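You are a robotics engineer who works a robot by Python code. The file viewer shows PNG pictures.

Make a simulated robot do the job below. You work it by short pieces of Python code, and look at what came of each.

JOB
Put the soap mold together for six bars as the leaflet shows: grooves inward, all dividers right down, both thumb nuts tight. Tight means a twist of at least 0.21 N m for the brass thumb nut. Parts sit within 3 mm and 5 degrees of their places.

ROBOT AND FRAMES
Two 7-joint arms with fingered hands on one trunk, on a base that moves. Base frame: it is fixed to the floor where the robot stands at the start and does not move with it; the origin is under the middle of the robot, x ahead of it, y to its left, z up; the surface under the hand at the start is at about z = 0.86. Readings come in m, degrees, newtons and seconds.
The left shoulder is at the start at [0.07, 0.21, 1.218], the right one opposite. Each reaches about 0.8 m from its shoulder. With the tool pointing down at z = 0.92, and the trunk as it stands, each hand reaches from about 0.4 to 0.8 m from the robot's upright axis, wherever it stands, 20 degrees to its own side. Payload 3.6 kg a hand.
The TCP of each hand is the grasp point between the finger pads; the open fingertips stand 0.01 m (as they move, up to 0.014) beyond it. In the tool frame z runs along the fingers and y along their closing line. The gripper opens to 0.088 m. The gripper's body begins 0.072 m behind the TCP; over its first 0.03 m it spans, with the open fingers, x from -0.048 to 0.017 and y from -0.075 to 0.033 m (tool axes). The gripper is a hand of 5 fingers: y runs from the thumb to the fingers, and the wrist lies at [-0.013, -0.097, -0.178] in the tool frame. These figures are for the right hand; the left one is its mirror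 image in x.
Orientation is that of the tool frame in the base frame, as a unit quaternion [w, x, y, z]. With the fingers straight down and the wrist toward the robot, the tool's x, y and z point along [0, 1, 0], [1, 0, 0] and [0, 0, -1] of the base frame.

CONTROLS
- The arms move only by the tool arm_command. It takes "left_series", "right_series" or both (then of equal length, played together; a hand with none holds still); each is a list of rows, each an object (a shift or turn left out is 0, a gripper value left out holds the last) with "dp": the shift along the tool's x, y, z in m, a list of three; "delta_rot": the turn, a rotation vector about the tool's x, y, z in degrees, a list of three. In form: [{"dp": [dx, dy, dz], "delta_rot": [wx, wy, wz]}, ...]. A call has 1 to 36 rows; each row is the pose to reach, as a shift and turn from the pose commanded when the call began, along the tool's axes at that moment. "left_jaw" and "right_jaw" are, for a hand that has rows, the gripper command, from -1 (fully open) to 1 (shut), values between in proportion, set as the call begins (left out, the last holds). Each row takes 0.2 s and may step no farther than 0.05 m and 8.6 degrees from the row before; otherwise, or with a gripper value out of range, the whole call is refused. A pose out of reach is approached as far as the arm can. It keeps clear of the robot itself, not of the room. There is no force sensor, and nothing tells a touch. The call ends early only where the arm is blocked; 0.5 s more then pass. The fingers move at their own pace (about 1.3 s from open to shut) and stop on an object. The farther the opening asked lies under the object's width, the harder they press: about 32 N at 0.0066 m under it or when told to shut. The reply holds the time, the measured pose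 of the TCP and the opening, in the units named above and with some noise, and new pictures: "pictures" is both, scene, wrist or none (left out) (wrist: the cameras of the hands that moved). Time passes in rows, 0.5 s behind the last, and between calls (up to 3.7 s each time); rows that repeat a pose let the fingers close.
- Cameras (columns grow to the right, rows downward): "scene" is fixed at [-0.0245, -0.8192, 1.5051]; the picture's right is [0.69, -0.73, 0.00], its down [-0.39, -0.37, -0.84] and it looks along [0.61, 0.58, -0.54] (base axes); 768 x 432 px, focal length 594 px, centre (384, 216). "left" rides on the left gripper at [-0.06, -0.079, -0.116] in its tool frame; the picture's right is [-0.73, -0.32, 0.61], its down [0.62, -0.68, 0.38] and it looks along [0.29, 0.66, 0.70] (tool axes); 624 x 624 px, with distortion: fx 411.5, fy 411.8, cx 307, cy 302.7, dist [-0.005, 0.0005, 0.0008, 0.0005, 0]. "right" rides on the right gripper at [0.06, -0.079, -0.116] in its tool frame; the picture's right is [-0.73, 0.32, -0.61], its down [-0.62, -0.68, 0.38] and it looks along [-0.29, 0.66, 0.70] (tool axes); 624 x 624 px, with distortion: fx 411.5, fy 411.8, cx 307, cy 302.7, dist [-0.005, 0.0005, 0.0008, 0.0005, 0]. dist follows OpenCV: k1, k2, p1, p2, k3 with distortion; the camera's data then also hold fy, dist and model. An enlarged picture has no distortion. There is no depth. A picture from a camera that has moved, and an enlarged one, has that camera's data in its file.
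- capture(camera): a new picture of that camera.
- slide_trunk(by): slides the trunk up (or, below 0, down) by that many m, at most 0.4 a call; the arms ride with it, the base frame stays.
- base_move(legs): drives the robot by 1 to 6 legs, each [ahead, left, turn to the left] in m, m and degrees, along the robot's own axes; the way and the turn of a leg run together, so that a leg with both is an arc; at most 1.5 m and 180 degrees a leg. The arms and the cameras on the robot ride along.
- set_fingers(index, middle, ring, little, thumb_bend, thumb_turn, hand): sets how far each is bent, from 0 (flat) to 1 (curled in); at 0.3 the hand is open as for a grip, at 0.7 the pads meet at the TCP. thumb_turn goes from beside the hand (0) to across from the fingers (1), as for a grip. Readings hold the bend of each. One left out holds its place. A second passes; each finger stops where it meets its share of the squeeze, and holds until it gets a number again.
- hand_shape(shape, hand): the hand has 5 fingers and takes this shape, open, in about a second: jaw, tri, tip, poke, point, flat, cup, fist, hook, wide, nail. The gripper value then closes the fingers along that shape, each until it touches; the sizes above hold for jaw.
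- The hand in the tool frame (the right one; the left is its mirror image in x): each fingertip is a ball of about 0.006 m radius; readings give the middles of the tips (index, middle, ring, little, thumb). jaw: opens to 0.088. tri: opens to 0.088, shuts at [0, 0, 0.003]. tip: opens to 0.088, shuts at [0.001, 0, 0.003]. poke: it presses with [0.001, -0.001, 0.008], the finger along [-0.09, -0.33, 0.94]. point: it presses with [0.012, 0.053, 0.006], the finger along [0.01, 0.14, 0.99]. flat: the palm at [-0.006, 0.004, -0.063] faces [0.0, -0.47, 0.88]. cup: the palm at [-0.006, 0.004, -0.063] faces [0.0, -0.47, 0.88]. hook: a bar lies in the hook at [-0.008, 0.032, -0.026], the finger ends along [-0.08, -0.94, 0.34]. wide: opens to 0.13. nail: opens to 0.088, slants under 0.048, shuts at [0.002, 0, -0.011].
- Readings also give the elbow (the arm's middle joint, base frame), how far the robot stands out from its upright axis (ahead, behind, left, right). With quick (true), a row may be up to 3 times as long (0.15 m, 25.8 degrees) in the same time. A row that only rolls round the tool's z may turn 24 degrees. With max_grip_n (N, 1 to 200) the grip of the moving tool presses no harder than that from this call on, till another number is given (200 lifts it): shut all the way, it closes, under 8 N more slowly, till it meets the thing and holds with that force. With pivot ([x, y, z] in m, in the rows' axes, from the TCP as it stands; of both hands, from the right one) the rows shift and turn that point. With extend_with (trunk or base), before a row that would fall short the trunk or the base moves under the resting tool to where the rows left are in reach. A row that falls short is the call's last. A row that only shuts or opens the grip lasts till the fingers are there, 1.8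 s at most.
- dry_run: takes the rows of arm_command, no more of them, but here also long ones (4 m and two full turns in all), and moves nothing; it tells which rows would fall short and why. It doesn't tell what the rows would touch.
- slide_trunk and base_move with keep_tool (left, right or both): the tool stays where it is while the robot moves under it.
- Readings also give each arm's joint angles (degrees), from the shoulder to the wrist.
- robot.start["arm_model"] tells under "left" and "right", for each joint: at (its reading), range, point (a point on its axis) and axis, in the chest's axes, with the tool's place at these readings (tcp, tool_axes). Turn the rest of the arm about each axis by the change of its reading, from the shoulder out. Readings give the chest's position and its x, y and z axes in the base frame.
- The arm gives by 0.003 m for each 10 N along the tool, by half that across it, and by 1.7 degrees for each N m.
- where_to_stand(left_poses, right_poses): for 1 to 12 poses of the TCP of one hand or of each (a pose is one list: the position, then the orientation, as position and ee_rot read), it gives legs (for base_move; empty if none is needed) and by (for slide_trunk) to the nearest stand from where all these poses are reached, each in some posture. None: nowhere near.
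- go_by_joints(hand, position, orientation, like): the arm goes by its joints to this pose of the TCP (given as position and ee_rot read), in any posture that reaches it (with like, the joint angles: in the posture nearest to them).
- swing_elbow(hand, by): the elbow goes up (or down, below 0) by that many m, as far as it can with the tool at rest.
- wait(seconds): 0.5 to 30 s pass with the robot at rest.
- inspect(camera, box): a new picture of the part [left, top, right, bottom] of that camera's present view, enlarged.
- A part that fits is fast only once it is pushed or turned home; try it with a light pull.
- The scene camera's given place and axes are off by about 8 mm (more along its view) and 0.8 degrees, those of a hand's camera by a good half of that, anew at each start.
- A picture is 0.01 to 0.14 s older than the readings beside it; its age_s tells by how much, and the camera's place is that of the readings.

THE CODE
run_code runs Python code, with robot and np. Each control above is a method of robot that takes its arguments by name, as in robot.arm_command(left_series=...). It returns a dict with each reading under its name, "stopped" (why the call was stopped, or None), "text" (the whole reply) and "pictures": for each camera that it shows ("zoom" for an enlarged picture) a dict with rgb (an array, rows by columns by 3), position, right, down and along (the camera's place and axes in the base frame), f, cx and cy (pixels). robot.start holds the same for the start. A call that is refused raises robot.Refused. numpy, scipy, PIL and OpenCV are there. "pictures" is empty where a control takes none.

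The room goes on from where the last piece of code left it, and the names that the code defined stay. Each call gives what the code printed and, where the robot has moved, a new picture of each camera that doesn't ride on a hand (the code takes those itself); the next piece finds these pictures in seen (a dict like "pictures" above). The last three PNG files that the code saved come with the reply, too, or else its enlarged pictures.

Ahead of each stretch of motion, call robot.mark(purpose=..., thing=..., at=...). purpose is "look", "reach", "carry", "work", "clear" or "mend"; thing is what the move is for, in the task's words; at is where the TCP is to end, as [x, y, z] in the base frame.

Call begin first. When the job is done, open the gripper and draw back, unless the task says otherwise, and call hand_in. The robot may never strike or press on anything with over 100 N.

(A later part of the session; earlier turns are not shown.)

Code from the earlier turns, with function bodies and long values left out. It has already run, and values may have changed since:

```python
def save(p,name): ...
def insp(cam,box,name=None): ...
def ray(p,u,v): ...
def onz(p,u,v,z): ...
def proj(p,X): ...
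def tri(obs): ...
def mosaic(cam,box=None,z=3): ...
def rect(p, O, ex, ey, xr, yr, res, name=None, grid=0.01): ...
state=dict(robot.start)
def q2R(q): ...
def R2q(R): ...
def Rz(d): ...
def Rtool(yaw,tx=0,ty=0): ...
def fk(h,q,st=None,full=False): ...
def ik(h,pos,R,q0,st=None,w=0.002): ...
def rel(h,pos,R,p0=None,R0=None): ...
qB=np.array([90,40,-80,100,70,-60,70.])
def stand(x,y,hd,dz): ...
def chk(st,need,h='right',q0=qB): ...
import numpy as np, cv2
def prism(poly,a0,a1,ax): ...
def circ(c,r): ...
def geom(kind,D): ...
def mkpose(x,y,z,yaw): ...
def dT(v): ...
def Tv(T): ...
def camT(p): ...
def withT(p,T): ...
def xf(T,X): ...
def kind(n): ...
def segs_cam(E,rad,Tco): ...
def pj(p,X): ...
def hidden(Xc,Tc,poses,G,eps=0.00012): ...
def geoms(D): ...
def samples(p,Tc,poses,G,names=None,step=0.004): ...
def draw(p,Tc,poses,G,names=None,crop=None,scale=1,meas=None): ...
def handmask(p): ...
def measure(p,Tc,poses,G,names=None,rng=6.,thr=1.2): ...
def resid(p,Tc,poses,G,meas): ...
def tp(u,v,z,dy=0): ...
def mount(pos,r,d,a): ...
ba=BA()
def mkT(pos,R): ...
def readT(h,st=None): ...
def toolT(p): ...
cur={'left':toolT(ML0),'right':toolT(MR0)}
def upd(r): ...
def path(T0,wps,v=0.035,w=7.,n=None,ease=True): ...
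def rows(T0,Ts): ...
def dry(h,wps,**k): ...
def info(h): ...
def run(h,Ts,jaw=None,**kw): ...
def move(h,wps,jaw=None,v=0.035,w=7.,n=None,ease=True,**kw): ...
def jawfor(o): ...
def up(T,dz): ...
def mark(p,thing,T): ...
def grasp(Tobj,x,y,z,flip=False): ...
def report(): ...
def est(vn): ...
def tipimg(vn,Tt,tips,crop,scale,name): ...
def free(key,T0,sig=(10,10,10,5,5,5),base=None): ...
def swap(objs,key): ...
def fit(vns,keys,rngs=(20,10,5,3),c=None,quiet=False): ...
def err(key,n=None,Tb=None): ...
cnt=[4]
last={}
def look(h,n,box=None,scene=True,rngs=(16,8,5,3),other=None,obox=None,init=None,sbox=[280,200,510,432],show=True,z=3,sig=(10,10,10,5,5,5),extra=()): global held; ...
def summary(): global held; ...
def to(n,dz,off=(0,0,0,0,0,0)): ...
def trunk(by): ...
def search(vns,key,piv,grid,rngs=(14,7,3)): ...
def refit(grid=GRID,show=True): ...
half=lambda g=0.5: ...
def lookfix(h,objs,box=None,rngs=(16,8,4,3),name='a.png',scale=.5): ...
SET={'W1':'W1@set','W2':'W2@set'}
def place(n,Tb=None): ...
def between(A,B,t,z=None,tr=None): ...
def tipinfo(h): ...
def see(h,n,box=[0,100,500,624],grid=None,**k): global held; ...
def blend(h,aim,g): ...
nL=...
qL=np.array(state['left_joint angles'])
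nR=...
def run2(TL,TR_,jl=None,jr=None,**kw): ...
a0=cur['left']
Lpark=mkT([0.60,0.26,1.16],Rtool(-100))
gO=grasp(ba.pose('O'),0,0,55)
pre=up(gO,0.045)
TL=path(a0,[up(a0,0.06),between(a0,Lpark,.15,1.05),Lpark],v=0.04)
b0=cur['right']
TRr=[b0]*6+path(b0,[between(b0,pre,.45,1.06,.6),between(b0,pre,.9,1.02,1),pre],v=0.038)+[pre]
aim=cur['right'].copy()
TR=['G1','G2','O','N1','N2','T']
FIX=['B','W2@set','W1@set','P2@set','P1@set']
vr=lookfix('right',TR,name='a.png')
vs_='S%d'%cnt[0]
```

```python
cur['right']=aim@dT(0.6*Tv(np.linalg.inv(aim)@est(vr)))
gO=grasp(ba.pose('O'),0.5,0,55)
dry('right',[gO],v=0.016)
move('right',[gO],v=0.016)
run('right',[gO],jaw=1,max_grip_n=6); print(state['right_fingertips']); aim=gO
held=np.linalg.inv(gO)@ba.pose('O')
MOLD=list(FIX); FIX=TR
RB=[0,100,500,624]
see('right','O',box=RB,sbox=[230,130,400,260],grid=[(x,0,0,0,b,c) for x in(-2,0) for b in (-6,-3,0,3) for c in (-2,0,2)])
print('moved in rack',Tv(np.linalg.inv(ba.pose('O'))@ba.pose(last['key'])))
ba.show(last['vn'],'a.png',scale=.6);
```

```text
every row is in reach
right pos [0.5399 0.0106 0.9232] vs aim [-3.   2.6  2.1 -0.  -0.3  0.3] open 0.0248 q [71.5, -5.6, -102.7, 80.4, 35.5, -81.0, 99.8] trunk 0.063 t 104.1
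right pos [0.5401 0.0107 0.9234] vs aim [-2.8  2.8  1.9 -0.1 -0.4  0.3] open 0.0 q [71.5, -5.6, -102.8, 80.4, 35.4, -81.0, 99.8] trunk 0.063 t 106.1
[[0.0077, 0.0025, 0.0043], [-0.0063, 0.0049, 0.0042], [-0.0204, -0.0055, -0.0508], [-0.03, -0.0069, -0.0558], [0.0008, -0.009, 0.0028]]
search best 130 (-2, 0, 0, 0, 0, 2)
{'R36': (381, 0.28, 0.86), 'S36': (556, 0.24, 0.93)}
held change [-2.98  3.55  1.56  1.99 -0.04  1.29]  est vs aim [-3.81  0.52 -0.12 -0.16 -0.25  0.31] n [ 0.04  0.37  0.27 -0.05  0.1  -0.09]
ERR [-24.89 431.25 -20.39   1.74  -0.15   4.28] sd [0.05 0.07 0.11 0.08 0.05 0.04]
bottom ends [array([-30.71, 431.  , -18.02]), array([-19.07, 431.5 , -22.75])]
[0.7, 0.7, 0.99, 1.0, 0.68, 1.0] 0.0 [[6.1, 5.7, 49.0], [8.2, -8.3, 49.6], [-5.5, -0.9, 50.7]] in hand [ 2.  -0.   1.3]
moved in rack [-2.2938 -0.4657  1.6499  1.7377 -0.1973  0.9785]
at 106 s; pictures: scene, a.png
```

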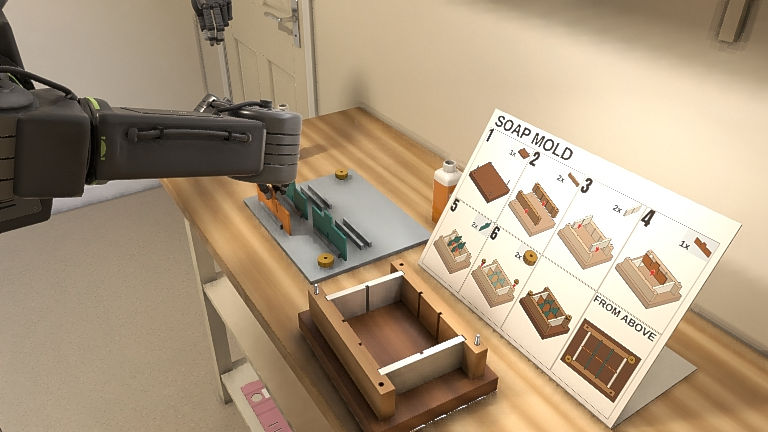

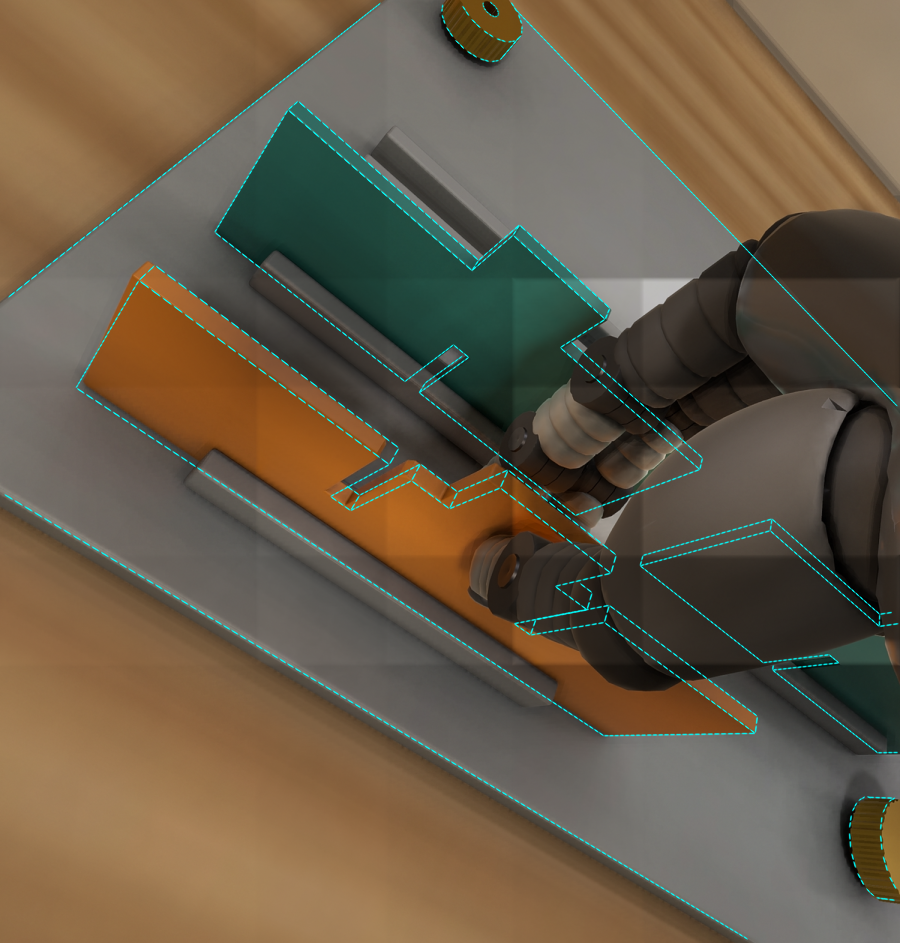

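```python
search(last['vns'],last['key'],ba.pose('O')[:3,3]+[0,0,.05],[(0,y,z,a,b,0) for y in (-2,0,2,4) for z in (-1.5,0) for a in (-2,0) for b in (-2,0)])
fit(last['vns'],last['keys'],(6,4,3)); summary(); tipinfo('right'); print('moved in rack',Tv(np.linalg.inv(ba.pose('O'))@ba.pose(last['key'])))
ba.show(last['vn'],'c.png',scale=.5)
cur['right']=aim.copy(); a0=aim
goal=to('O',0); hov=to('O',0.05+0.012)
Ts=path(a0,[up(a0,0.06),between(a0,hov,.2,1.028),between(a0,hov,.85,1.028),hov],v=0.033,w=6.5)+[hov]
r=robot.dry_run(right_series=rows(a0,Ts)); print(len(Ts),r['text'].split('\n')[0])
```

```text
search best 164 (0, 2, 0, -2, -2, 0)
{'R36': (383, 0.26, 0.86), 'S36': (559, 0.25, 0.97)}
held change [ 1.46  0.1  -0.99 -1.85 -0.98 -1.02]  est vs aim [-0.06  0.02  0.05 -0.    0.04 -0.02] n [-0.03  0.39  0.32 -0.05  0.14 -0.1 ]
ERR [-23.42 431.46 -21.42  -0.02  -1.18   3.26] sd [0.04 0.04 0.08 0.05 0.05 0.03]
bottom ends [array([-27.85, 431.34, -21.5 ]), array([-18.99, 431.59, -21.34])]
[0.7, 0.7, 0.99, 1.0, 0.68, 1.0] 0.0 [[5.4, 4.1, 50.0], [7.8, -9.9, 50.1], [-6.1, -2.8, 51.8]] in hand [ 0.2 -1.   0.3]
moved in rack [-0.8132 -0.339   0.6133 -0.0585 -1.1815 -0.0427]
19 every row is in reach
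at 106 s; pictures: scene, c.png
```

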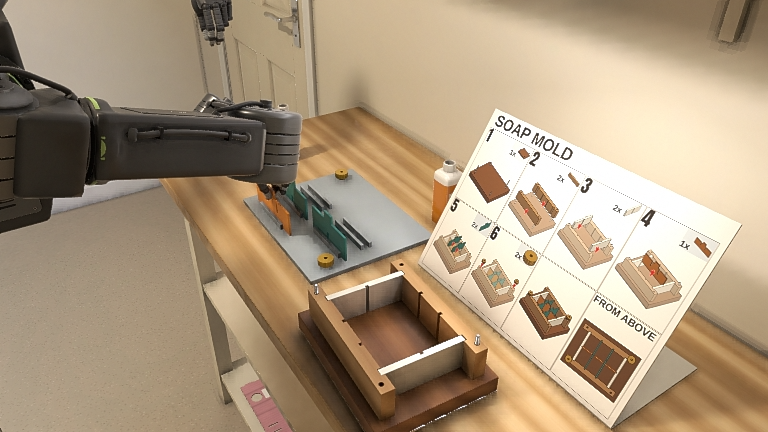

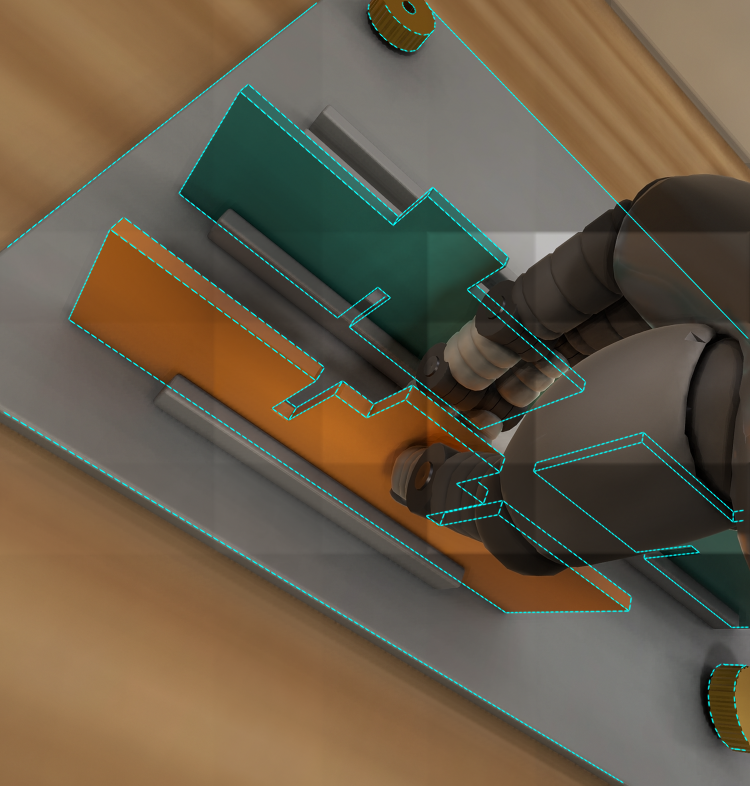

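```python
mark('carry','long divider',goal)
run('right',Ts); aim=cur['right'].copy()
FIX=MOLD; SB=[280,240,510,432]
see('right','O',box=[0,0,624,624],sbox=SB)
for v,f in zip(last['vns'],('a.png','b.png')): ba.show(v,f,scale=min(1,1000/max(ba.views[v]['p']['rgb'].shape)))
```

```text
right pos [ 0.4343 -0.407   1.0097] vs aim [ 2.5  1.3 -1.   0.3 -0.3  0.2] open 0.0 q [102.0, 72.7, -122.3, 125.4, 43.6, -57.1, 75.5] trunk 0.064 t 111.0
search best 260 (0, 0, 0, -3, 0, -3)
{'R37': (515, 0.4, 0.8), 'S37': (1026, 0.16, 0.95)}
held change [-2.98  0.73  0.24  0.71  3.49 -0.21]  est vs aim [ 1.53  1.21 -1.54  0.32 -0.22  0.13] n [ 0.39  1.    0.2  -0.08  0.21 -0.04]
ERR [-2.03  2.06 63.78  0.49  3.81 -0.34] sd [0.03 0.04 0.06 0.05 0.04 0.03]
bottom ends [array([-1.54,  2.05, 64.42]), array([-2.52,  2.06, 63.14])]
[0.7, 0.7, 1.0, 1.0, 0.68, 1.0] 0.0 [[5.8, 4.9, 51.4], [7.7, -10.0, 50.6], [-5.6, -3.3, 51.4]] in hand [0.9 2.5 0.1]
at 111 s; pictures: scene, a.png, b.png
```

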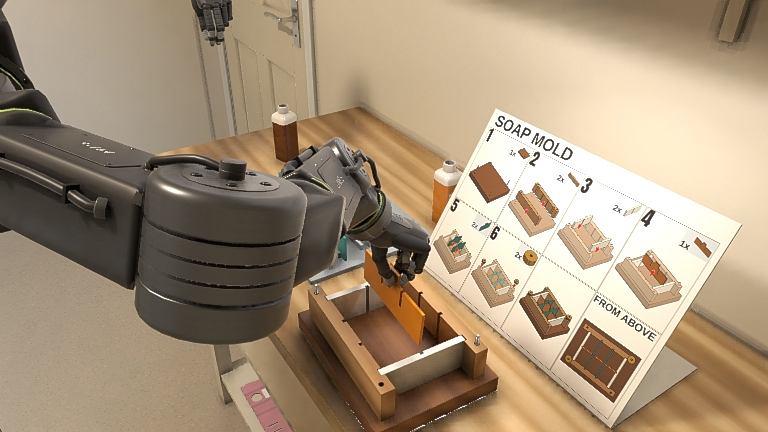

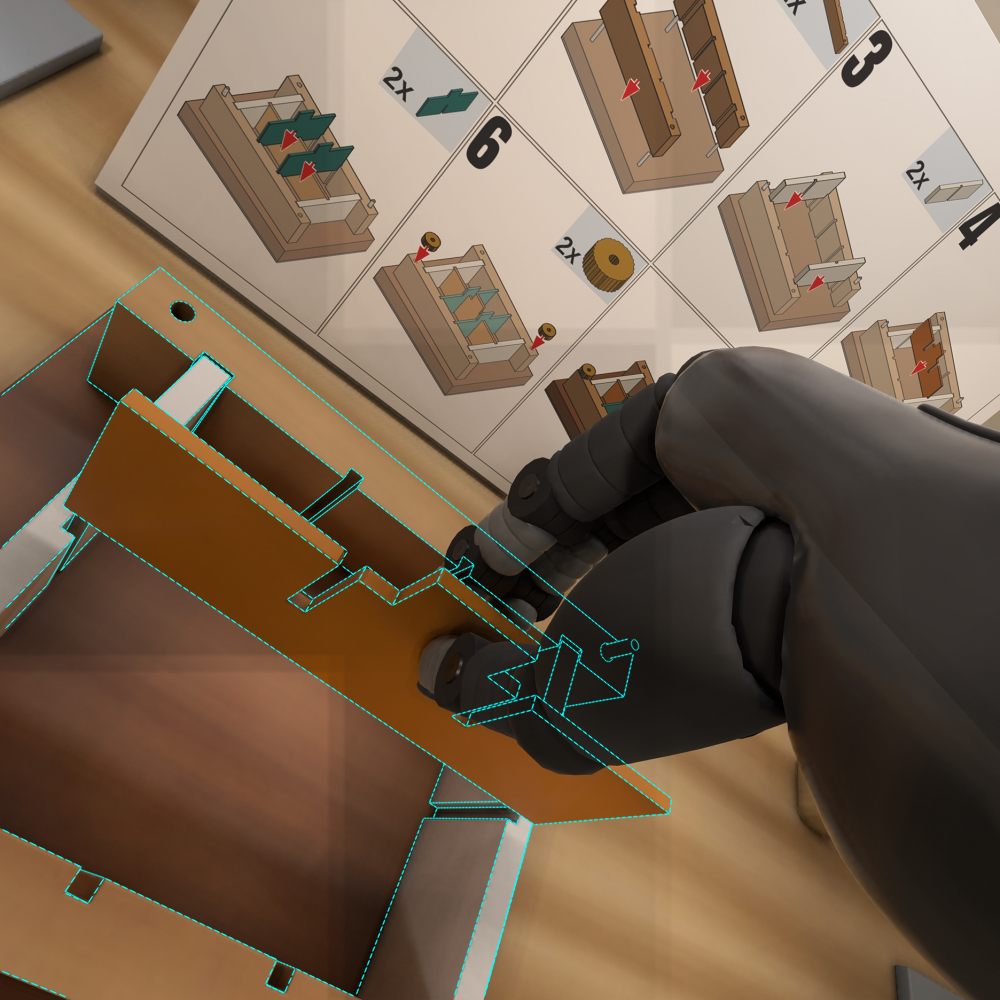

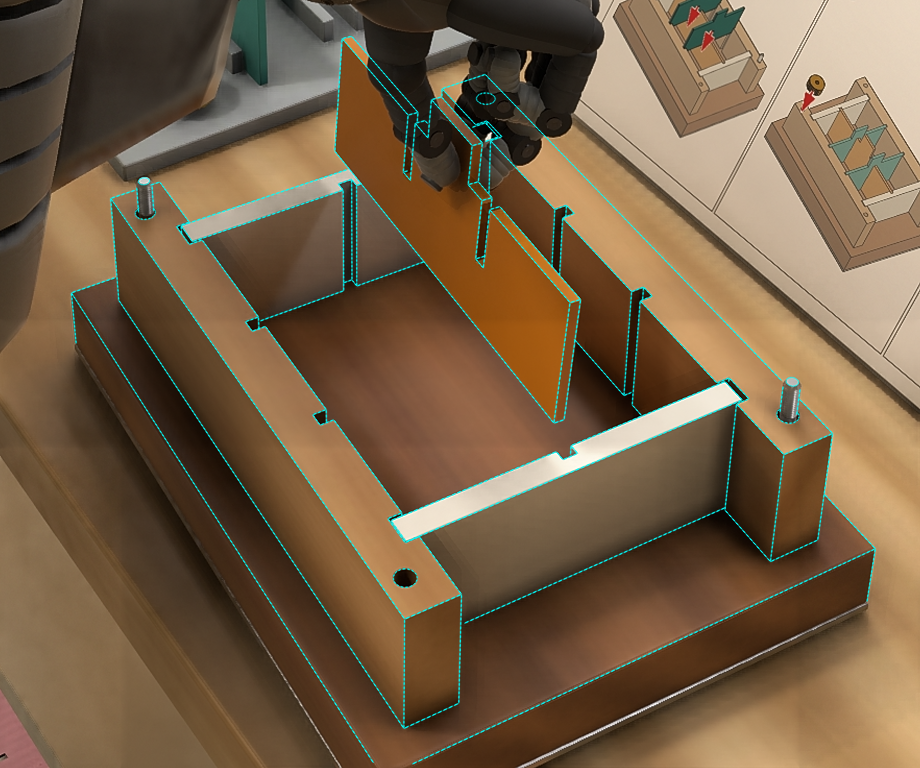

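```python
_place=place
def place(n,Tb=None):
    if n!='O': return _place(n,Tb)
    Tb=ba.pose('B'); a=xf(ba.pose('P1@set'),np.array([.001,0,.05])); b=xf(ba.pose('P2@set'),np.array([.001,0,.05])); d=a-b; d[2]=0; d/=np.linalg.norm(d)
    c=(ba.pose('W1@set')[:3,3]+ba.pose('W2@set')[:3,3])/2; m=(a+b)/2; m=m+d*((c-m)@d)
    return mkpose(m[0],m[1],Tb[2,3],np.degrees(np.arctan2(d[1],d[0]))-90)
Ti=np.linalg.inv(place('O')); print('groove bottoms',[np.round(xf(Ti@ba.pose(k),np.array([.00093,0,.05]))*1e3,2) for k in ('P1@set','P2@set')])
blend('right',aim,0.6)
T=to('O',0.053); run('right',path(cur['right'],[T],n=4)+[T]); aim=T
NG=[(0,0,0,a,b,c) for a,b in((0,0),(0,2),(0,-2),(2,0),(-2,0)) for c in (-2,0,2)]
see('right','O',box=RB,sbox=SB,grid=NG)
ba.show(last['vns'][0],'a.png',scale=.6);
```

```text
groove bottoms [array([-0.  , 79.17, 49.86]), array([  0.  , -79.32,  49.88])]
right pos [ 0.4302 -0.4084  1.001 ] vs aim [ 0.4 -1.7 -1.3 -0.3 -0.   0. ] open 0.0 q [98.8, 74.3, -122.8, 127.3, 34.0, -56.0, 80.2] trunk 0.064 t 112.5
search best 257 (0, 0, 0, 0, 0, -2)
{'R38': (467, 0.4, 0.77), 'S38': (1022, 0.16, 0.94)}
held change [-0.17 -2.08 -0.07 -2.21  0.73 -3.3 ]  est vs aim [-0.68 -1.14 -0.01 -0.31  0.02 -0.04] n [ 1.3   0.26  0.63  0.03  0.13 -0.1 ]
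ERR [-1.01 -2.75 52.88 -2.19  0.42 -3.26] sd [0.04 0.04 0.06 0.05 0.04 0.03]
bottom ends [array([ 3.41, -2.93, 49.89]), array([-5.44, -2.57, 55.88])]
[0.69, 0.71, 1.0, 1.0, 0.68, 1.0] 0.0 [[5.6, 4.6, 51.2], [6.7, -11.0, 51.5], [-5.7, -2.3, 51.8]] in hand [-1.4  3.2 -3.2]
at 113 s; pictures: scene, a.png
```

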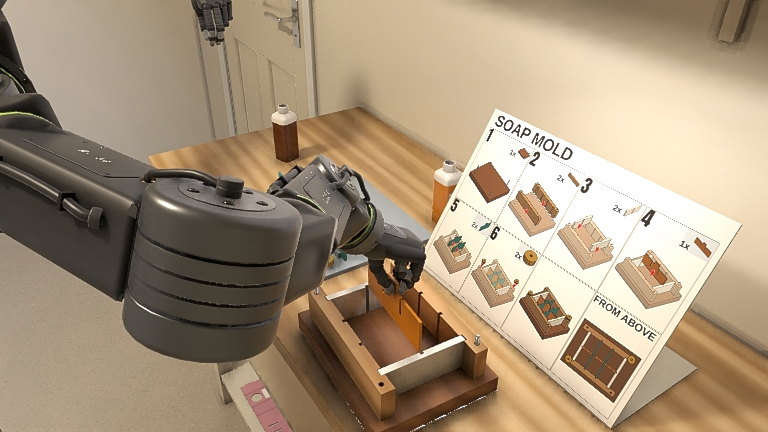

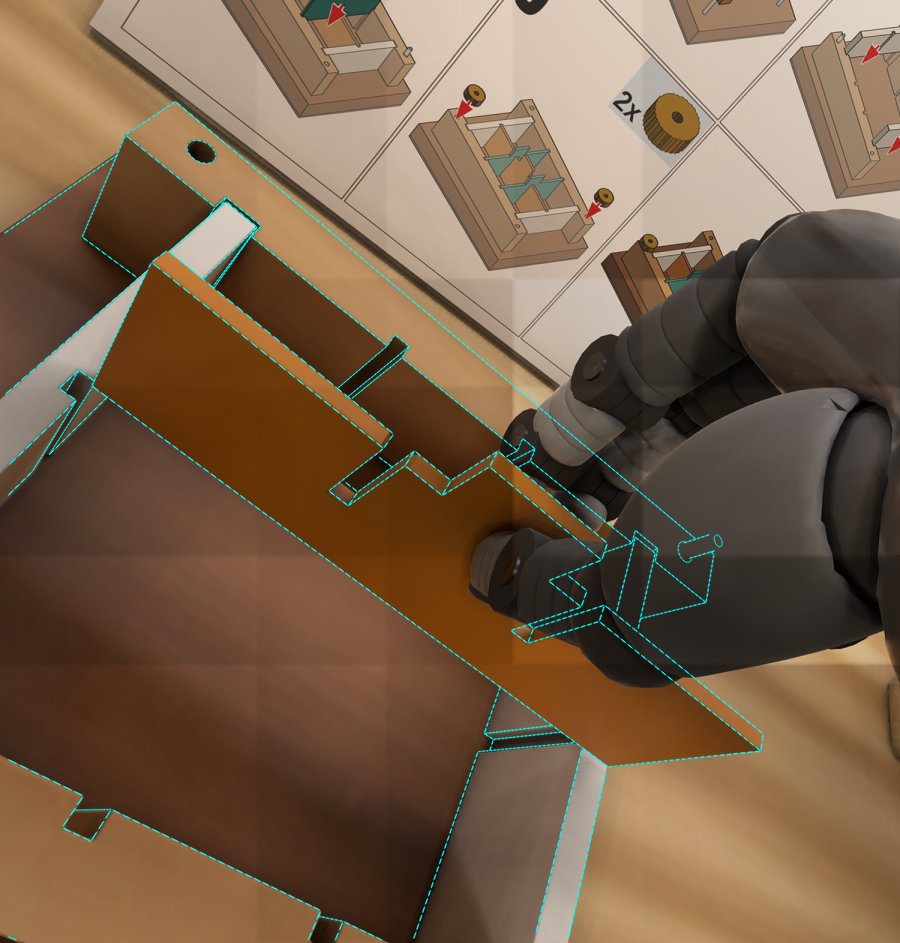

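```python
blend('right',aim,0.7)
T=to('O',0.053,(0,0,0,-0.6,0,0)); run('right',[between(cur['right'],T,.3,T[2,3]+0.001),between(cur['right'],T,.75,T[2,3]+0.0005),T,T]); aim=T
see('right','O',box=RB,sbox=SB,grid=NG)
```

```text
right pos [ 0.4321 -0.4088  0.9992] vs aim [-0.1  0.5  0.7  0.4 -0.2  0.2] open 0.0 q [98.9, 75.9, -122.8, 126.7, 35.0, -51.5, 76.5] trunk 0.064 t 113.6
search best 262 (0, 0, 0, 0, -2, 0)
{'R39': (471, 0.41, 0.76), 'S39': (998, 0.16, 0.95)}
held change [-0.04  0.54  0.09  0.57 -0.23  1.17]  est vs aim [-0.51 -0.22  0.06  0.28 -0.02  0.11] n [ 0.07 -0.54  0.07 -0.04  0.06  0.  ]
ERR [-0.48 -0.   53.01 -0.06  0.06  1.07] sd [0.04 0.04 0.06 0.05 0.04 0.03]
bottom ends [array([-1.93, -0.02, 52.92]), array([ 0.97,  0.01, 53.09])]
[0.7, 0.71, 1.0, 1.0, 0.68, 1.0] 0.0 [[6.0, 4.4, 51.0], [6.7, -11.2, 51.5], [-5.5, -4.1, 50.9]] in hand [-0.8  3.  -2. ]
at 114 s; pictures: scene, 696_zoom.png, 697_zoom.png, 698_zoom.png
```

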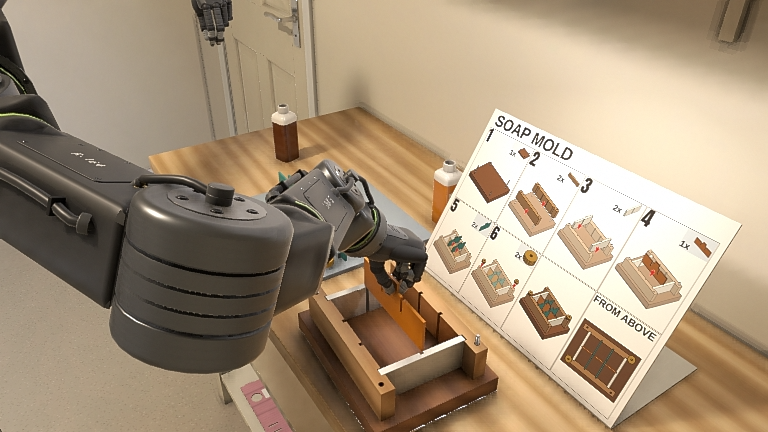

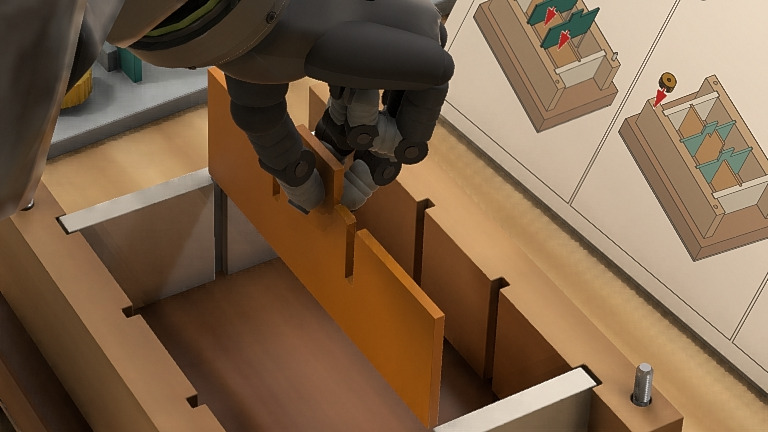

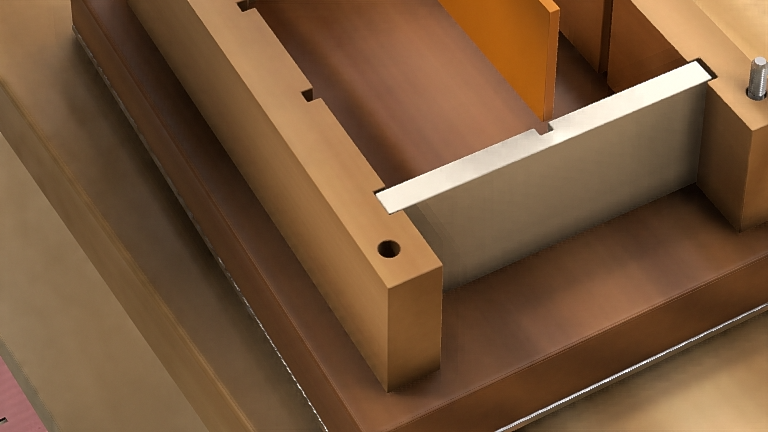

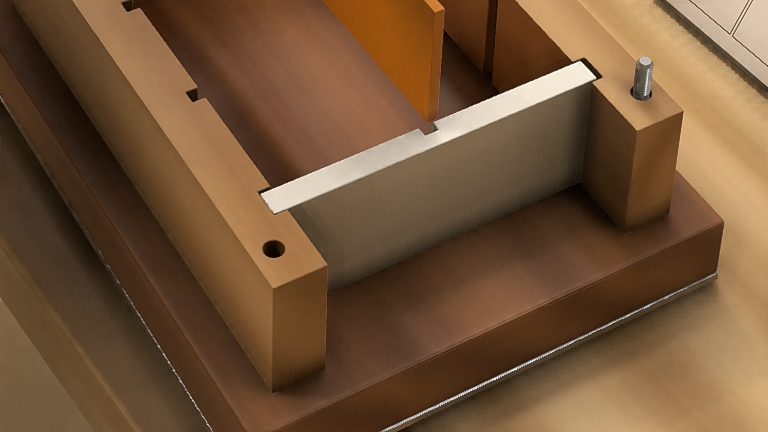

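```python
blend('right',aim,0.7)
T=to('O',0.0515); run('right',[T,T,up(T,-0.002),up(T,-0.004),up(T,-0.0055)]); aim=cur['right'].copy()
see('right','O',box=RB,sbox=SB,grid=NG)
ba.show(last['vns'][0],'a.png',scale=.6);
```

```text
right pos [ 0.4296 -0.4095  0.9909] vs aim [-0.8 -2.   1.8  0.1 -0.1  0.1] open 0.0 q [97.6, 75.3, -122.8, 126.2, 33.5, -51.7, 78.5] trunk 0.064 t 115.1
search best 251 (0, 0, 0, 0, 2, 0)
{'R40': (470, 0.37, 0.78), 'S40': (988, 0.16, 0.94)}
held change [ 0.22  0.2  -0.02  0.24 -0.25  0.09]  est vs aim [-0.78 -0.43 -0.5   0.09 -0.1  -0.08] n [ 1.17  0.73  0.14 -0.05  0.14 -0.1 ]
ERR [-0.29 -0.7  46.45  0.13 -0.17  0.16] sd [0.04 0.04 0.06 0.05 0.04 0.03]
bottom ends [array([-0.51, -0.7 , 46.63]), array([-0.07, -0.7 , 46.27])]
[0.7, 0.71, 1.0, 1.0, 0.68, 1.0] 0.0 [[6.0, 4.4, 51.0], [6.7, -11.2, 51.5], [-5.5, -4.1, 50.9]] in hand [-0.6  2.7 -1.9]
at 115 s; pictures: scene, a.png
```

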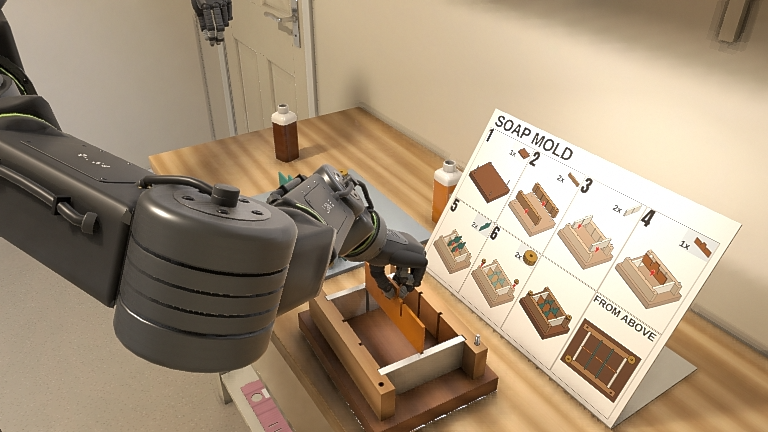

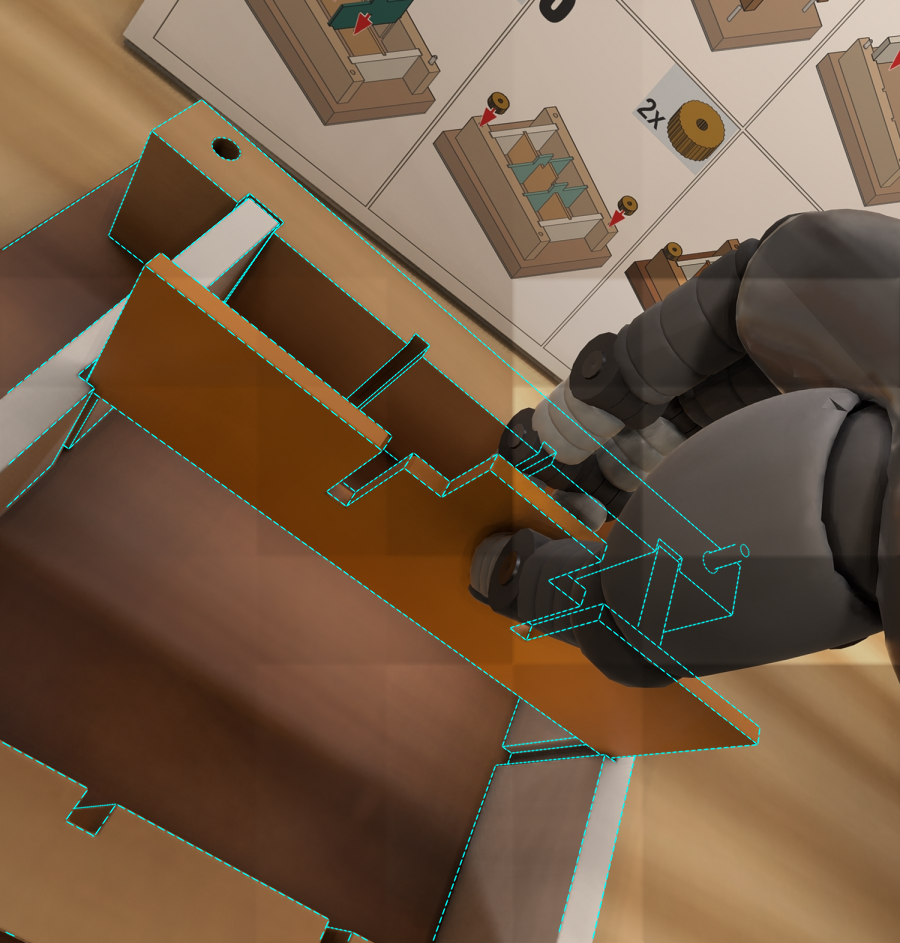

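```python
blend('right',aim,0.7)
mark('work','long divider',to('O',0))
T=to('O',-0.002); run('right',path(cur['right'],[T],n=7)); aim=T
see('right','O',box=RB,sbox=SB,grid=[(0,0,z,0,0,0) for z in (0,1,2,3)])
ba.show(last['vns'][0],'a.png',scale=.6); ba.show(last['vns'][1],'b.png');
```

```text
right pos [ 0.4328 -0.4105  0.9459] vs aim [-0.9  1.5 -1.  -0.2  0.1 -0. ] open 0.0006 q [89.1, 71.6, -122.9, 121.3, 24.0, -47.9, 86.1] trunk 0.064 t 116.9
search best 195 (0, 0, 0, 0, 0, 0)
{'R41': (469, 0.39, 0.84), 'S41': (826, 0.18, 0.94)}
held change [-0.99 -0.68  0.74 -0.25  1.35  0.  ]  est vs aim [-0.69  0.46 -0.78 -0.26  0.14 -0.06] n [-0.33  1.41  0.45 -0.1   0.03 -0.01]
ERR [-0.3  -1.24 -0.48 -0.11  1.1   0.07] sd [0.05 0.08 0.1  0.09 0.05 0.05]
bottom ends [array([-0.4 , -1.24, -0.63]), array([-0.21, -1.24, -0.33])]
[0.7, 0.71, 1.0, 1.0, 0.68, 1.0] 0.0006 [[6.2, 3.9, 51.5], [6.5, -10.7, 50.9], [-6.2, -3.3, 52.0]] in hand [-0.8  4.1 -1.9]
at 117 s; pictures: scene, a.png, b.png
```

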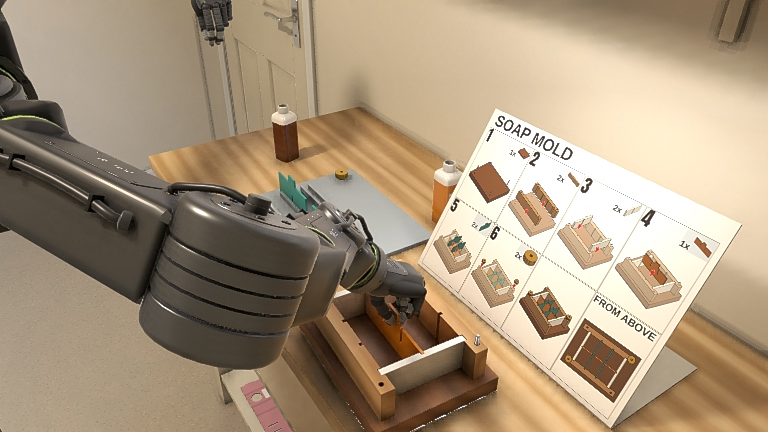

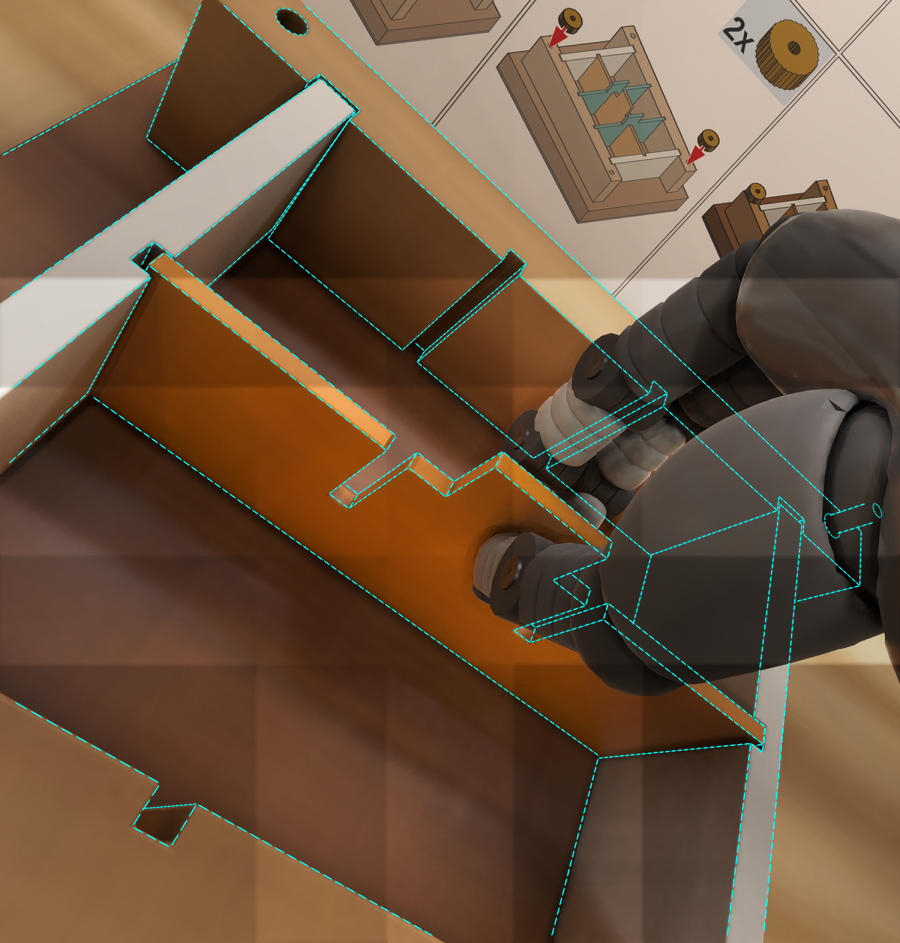

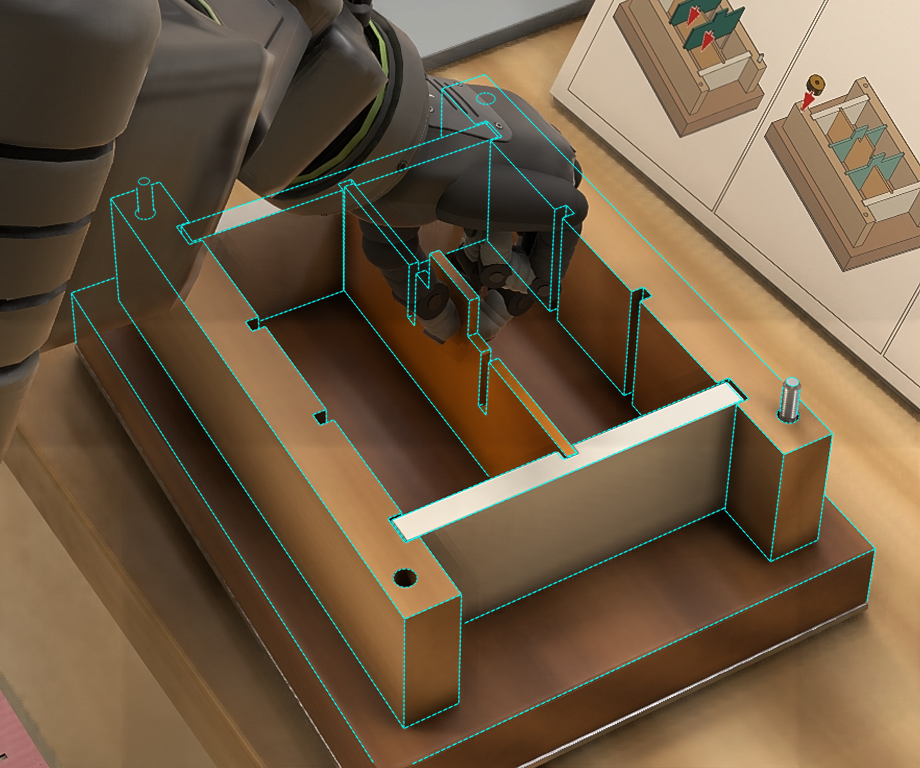

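```python
blend('right',aim,0.5)
T=to('O',0.0003,(0,0.2,0,0,0,0)); run('right',[T,T]); aim=T
see('right','O',box=RB,sbox=SB,grid=[(0,y,0,0,0,0) for y in (-1,0,1)])
ba.show(last['vns'][1],'b.png',scale=.7);
```

```text
right pos [ 0.4336 -0.4085  0.946 ] vs aim [ 0.5  1.9  0.6  0.  -0.3 -0.2] open 0.0007 q [88.5, 71.7, -122.6, 121.7, 21.8, -48.4, 87.5] trunk 0.063 t 117.5
search best 199 (0, 0, 0, 0, 0, 0)
{'R42': (470, 0.4, 0.83), 'S42': (820, 0.18, 0.93)}
held change [-1.2   0.1  -0.34  0.26  1.32  0.31]  est vs aim [-0.79  1.26  0.65 -0.   -0.2  -0.09] n [ 1.59 -0.62  0.34 -0.01  0.05  0.06]
ERR [ 0.13 -0.63 -0.62  0.05  1.31  0.39] sd [0.05 0.07 0.09 0.06 0.05 0.04]
bottom ends [array([-0.4 , -0.64, -0.54]), array([ 0.66, -0.63, -0.69])]
[0.7, 0.71, 1.0, 1.0, 0.67, 1.0] 0.0007 [[6.3, 4.0, 52.0], [6.4, -10.6, 51.5], [-6.3, -2.5, 51.1]] in hand [-0.5  5.4 -1.6]
at 118 s; pictures: scene, b.png
```

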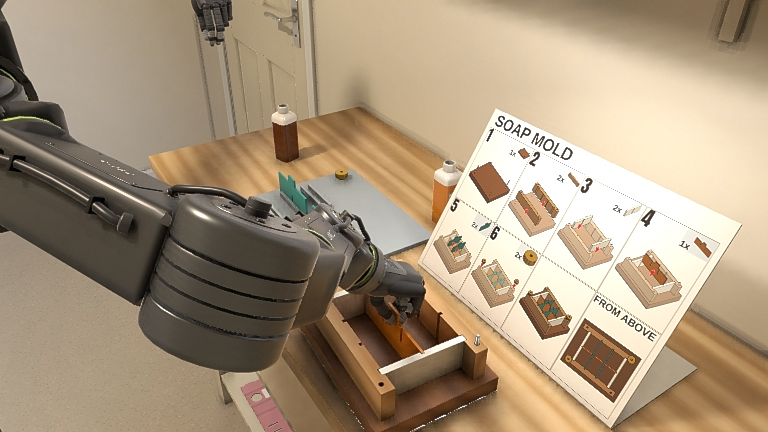

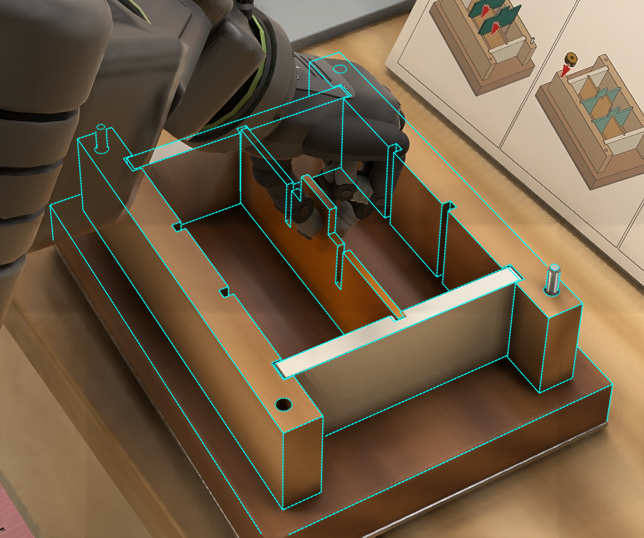

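```python
free('O@set',ba.pose(last['key']),sig=(1,1,.3,.1,1,.5)); MOLD=MOLD+['O@set']
free('G1@tray',ba.pose('G2'),sig=(1,1,.2,.1,1,.5)); free('G2@tray',ba.pose('G1'),sig=(1,1,.2,.1,1,.5))
TR=['G1@tray','G2@tray','N1','N2','T']
blend('right',aim,0.3); a0=cur['right']
gG=grasp(ba.pose('G1@tray'),0.5,0,62); pre=up(gG,0.032)
Ts=path(a0,[up(a0,0.045),between(a0,pre,.8,1.0),pre],v=0.035)+[pre]
print(len(Ts),robot.dry_run(right_series=rows(a0,Ts+[gG]))['text'].split('\n')[0])
mark('clear','long divider',up(a0,0.045))
run('right',[a0],jaw=jawfor(0.024))
mark('reach','cross divider',gG)
run('right',Ts); aim=pre
vr=lookfix('right',TR,name='a.png')
cnt[0]+=1; vs_='S%d'%cnt[0]; ba.add(vs_,mosaic('scene',[280,240,510,432],5),MOLD)
fit([vs_],['f:'+k for k in MOLD[1:]],(5,3)); print([np.round(err(k),2) for k in MOLD[1:]])
ba.show(vs_,'b.png');
```

```text
14 every row is in reach
right pos [ 0.4325 -0.4102  0.9446] vs aim [-1.2  0.8  1.7  0.2 -0.3  0. ] open 0.0243 q [88.4, 71.6, -122.6, 121.8, 21.7, -48.4, 87.6] trunk 0.064 t 119.4
right pos [ 0.5542 -0.1304  0.9609] vs aim [ 1.7  0.8  3.4 -0.  -0.2  0.2] open 0.0243 q [85.7, 16.4, -110.9, 98.3, 42.6, -71.1, 100.5] trunk 0.063 t 123.3
{'R43': (276, 0.46, 0.76)}
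R43 est vs aim [ 1.63  0.66  2.9  -0.17 -0.09  0.29] n [ 0.53  0.03 -0.11 -0.04 -0.05  0.01]
{'S44': (1046, 0.15, 0.97)}
[array([-0.13, -0.16,  0.  ,  0.  ,  0.  , -0.03]), array([ 0.24, -0.1 ,  0.  , -0.  , -0.01,  0.03]), array([-0.02,  0.78, -0.08, -0.01, -0.34, -0.11]), array([-0.62,  0.24, -0.12,  0.04,  0.58, -0.21]), array([ 0.47,  0.  , -0.53,  0.09, -0.09,  0.48])]
at 123 s; pictures: scene, a.png, b.png
```

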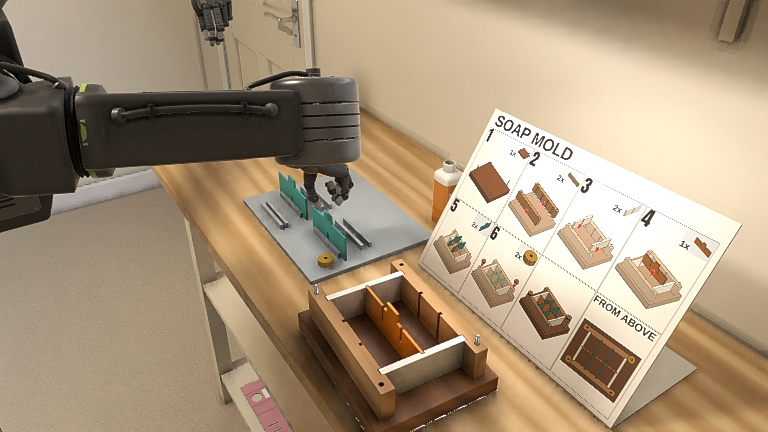

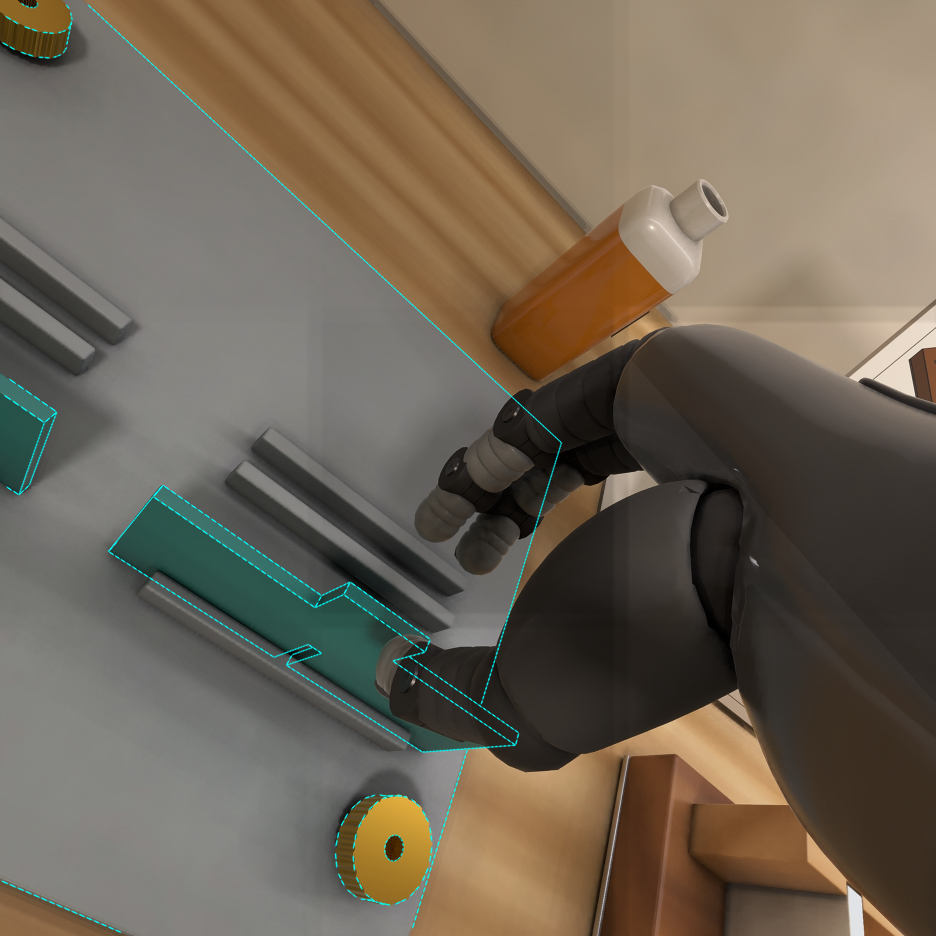

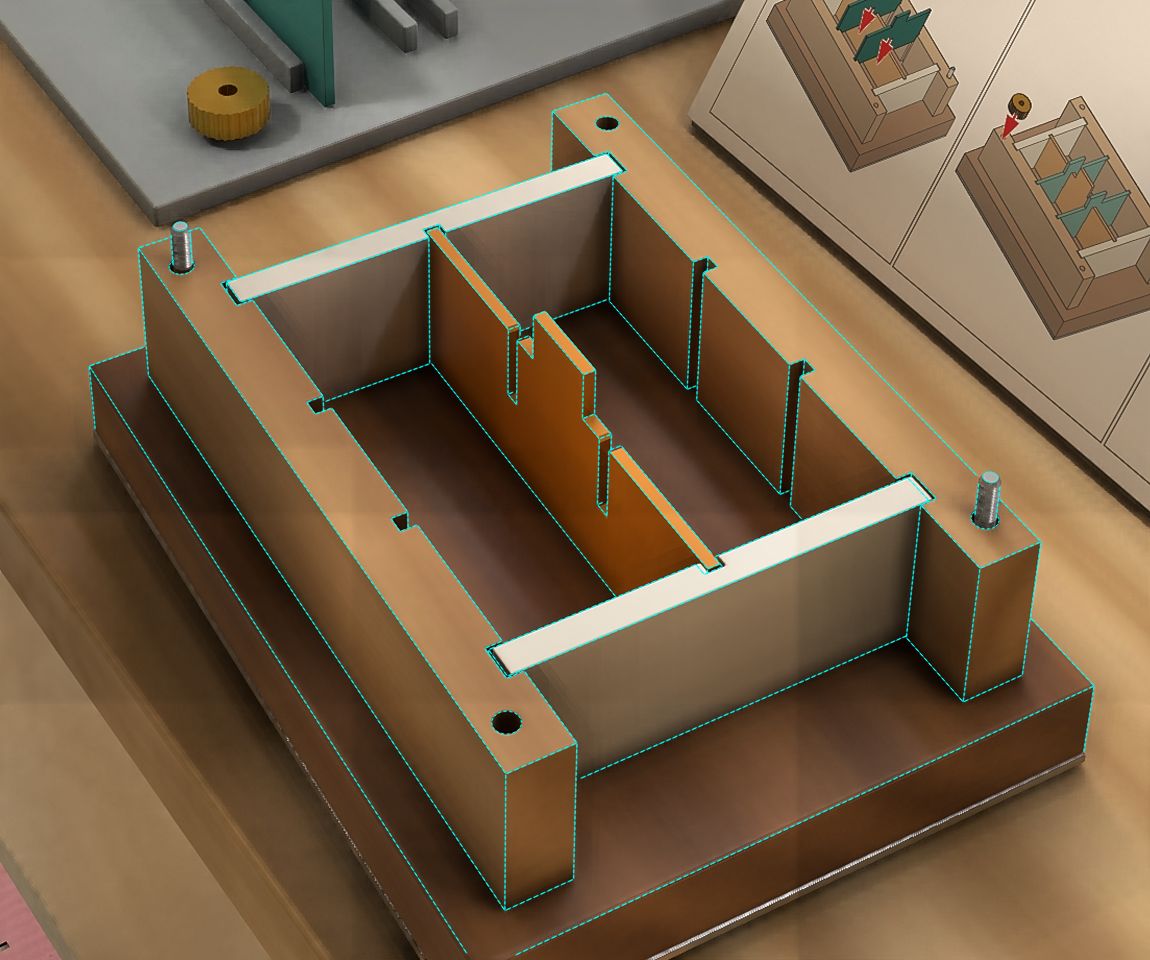

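```python
cur['right']=aim@dT(0.7*Tv(np.linalg.inv(aim)@est(vr)))
move('right',[gG],v=0.014)
run('right',[gG],jaw=1,max_grip_n=6); print(state['right_fingertips']); aim=gG
held=np.linalg.inv(gG)@ba.pose('G1@tray'); FIX=TR
RG=[(x,0,0,0,b,c) for x in(-2,0) for b in (-4,-2,0,2) for c in (-2,0,2)]
see('right','G1',box=RB,sbox=[280,170,400,290],grid=RG)
print('moved in rack',Tv(np.linalg.inv(ba.pose('G1@tray'))@ba.pose(last['key'])))
ba.show(last['vn'],'a.png',scale=.5);
```

```text
right pos [ 0.5543 -0.133   0.9341] vs aim [-0.8  1.5 -1.8 -0.1 -0.2 -0.2] open 0.0243 q [83.5, 15.8, -113.2, 96.3, 39.9, -68.6, 101.7] trunk 0.062 t 124.4
right pos [ 0.5542 -0.133   0.934 ] vs aim [-0.8  1.4 -1.7 -0.1 -0.1 -0.2] open 0.0001 q [83.5, 15.8, -113.2, 96.3, 39.9, -68.7, 101.8] trunk 0.062 t 126.3
[[0.0075, 0.0029, 0.0036], [-0.0074, 0.0027, 0.0036], [-0.0212, -0.0057, -0.0508], [-0.0299, -0.0065, -0.055], [0.0003, -0.0086, 0.0027]]
search best 144 (-2, 0, 0, 0, -2, 2)
{'R45': (221, 0.21, 0.85), 'S45': (424, 0.21, 0.95)}
held change [ 0.58  0.91 -0.84 -0.48 -3.23  0.16]  est vs aim [-1.31 -0.4  -1.52 -0.16 -0.11 -0.18] n [-0.77 -0.78 -0.86 -0.04 -0.08  0.03]
ERR [271.21 -36.89 -21.36  -3.04  -2.27 -86.74] sd [0.06 0.05 0.11 0.08 0.07 0.04]
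bottom ends [array([335.11, -97.3 , -22.02]), array([207.32,  23.52, -20.7 ])]
[0.7, 0.71, 0.98, 0.99, 0.69, 1.0] 0.0001 [[6.2, 6.1, 59.0], [5.9, -8.8, 58.9], [-5.3, -1.1, 60.5]] in hand [-0.5 -3.2  0.2]
moved in rack [ 0.3492 -0.5155  0.6784 -0.5822 -3.3937  0.3411]
at 126 s; pictures: scene, a.png
```

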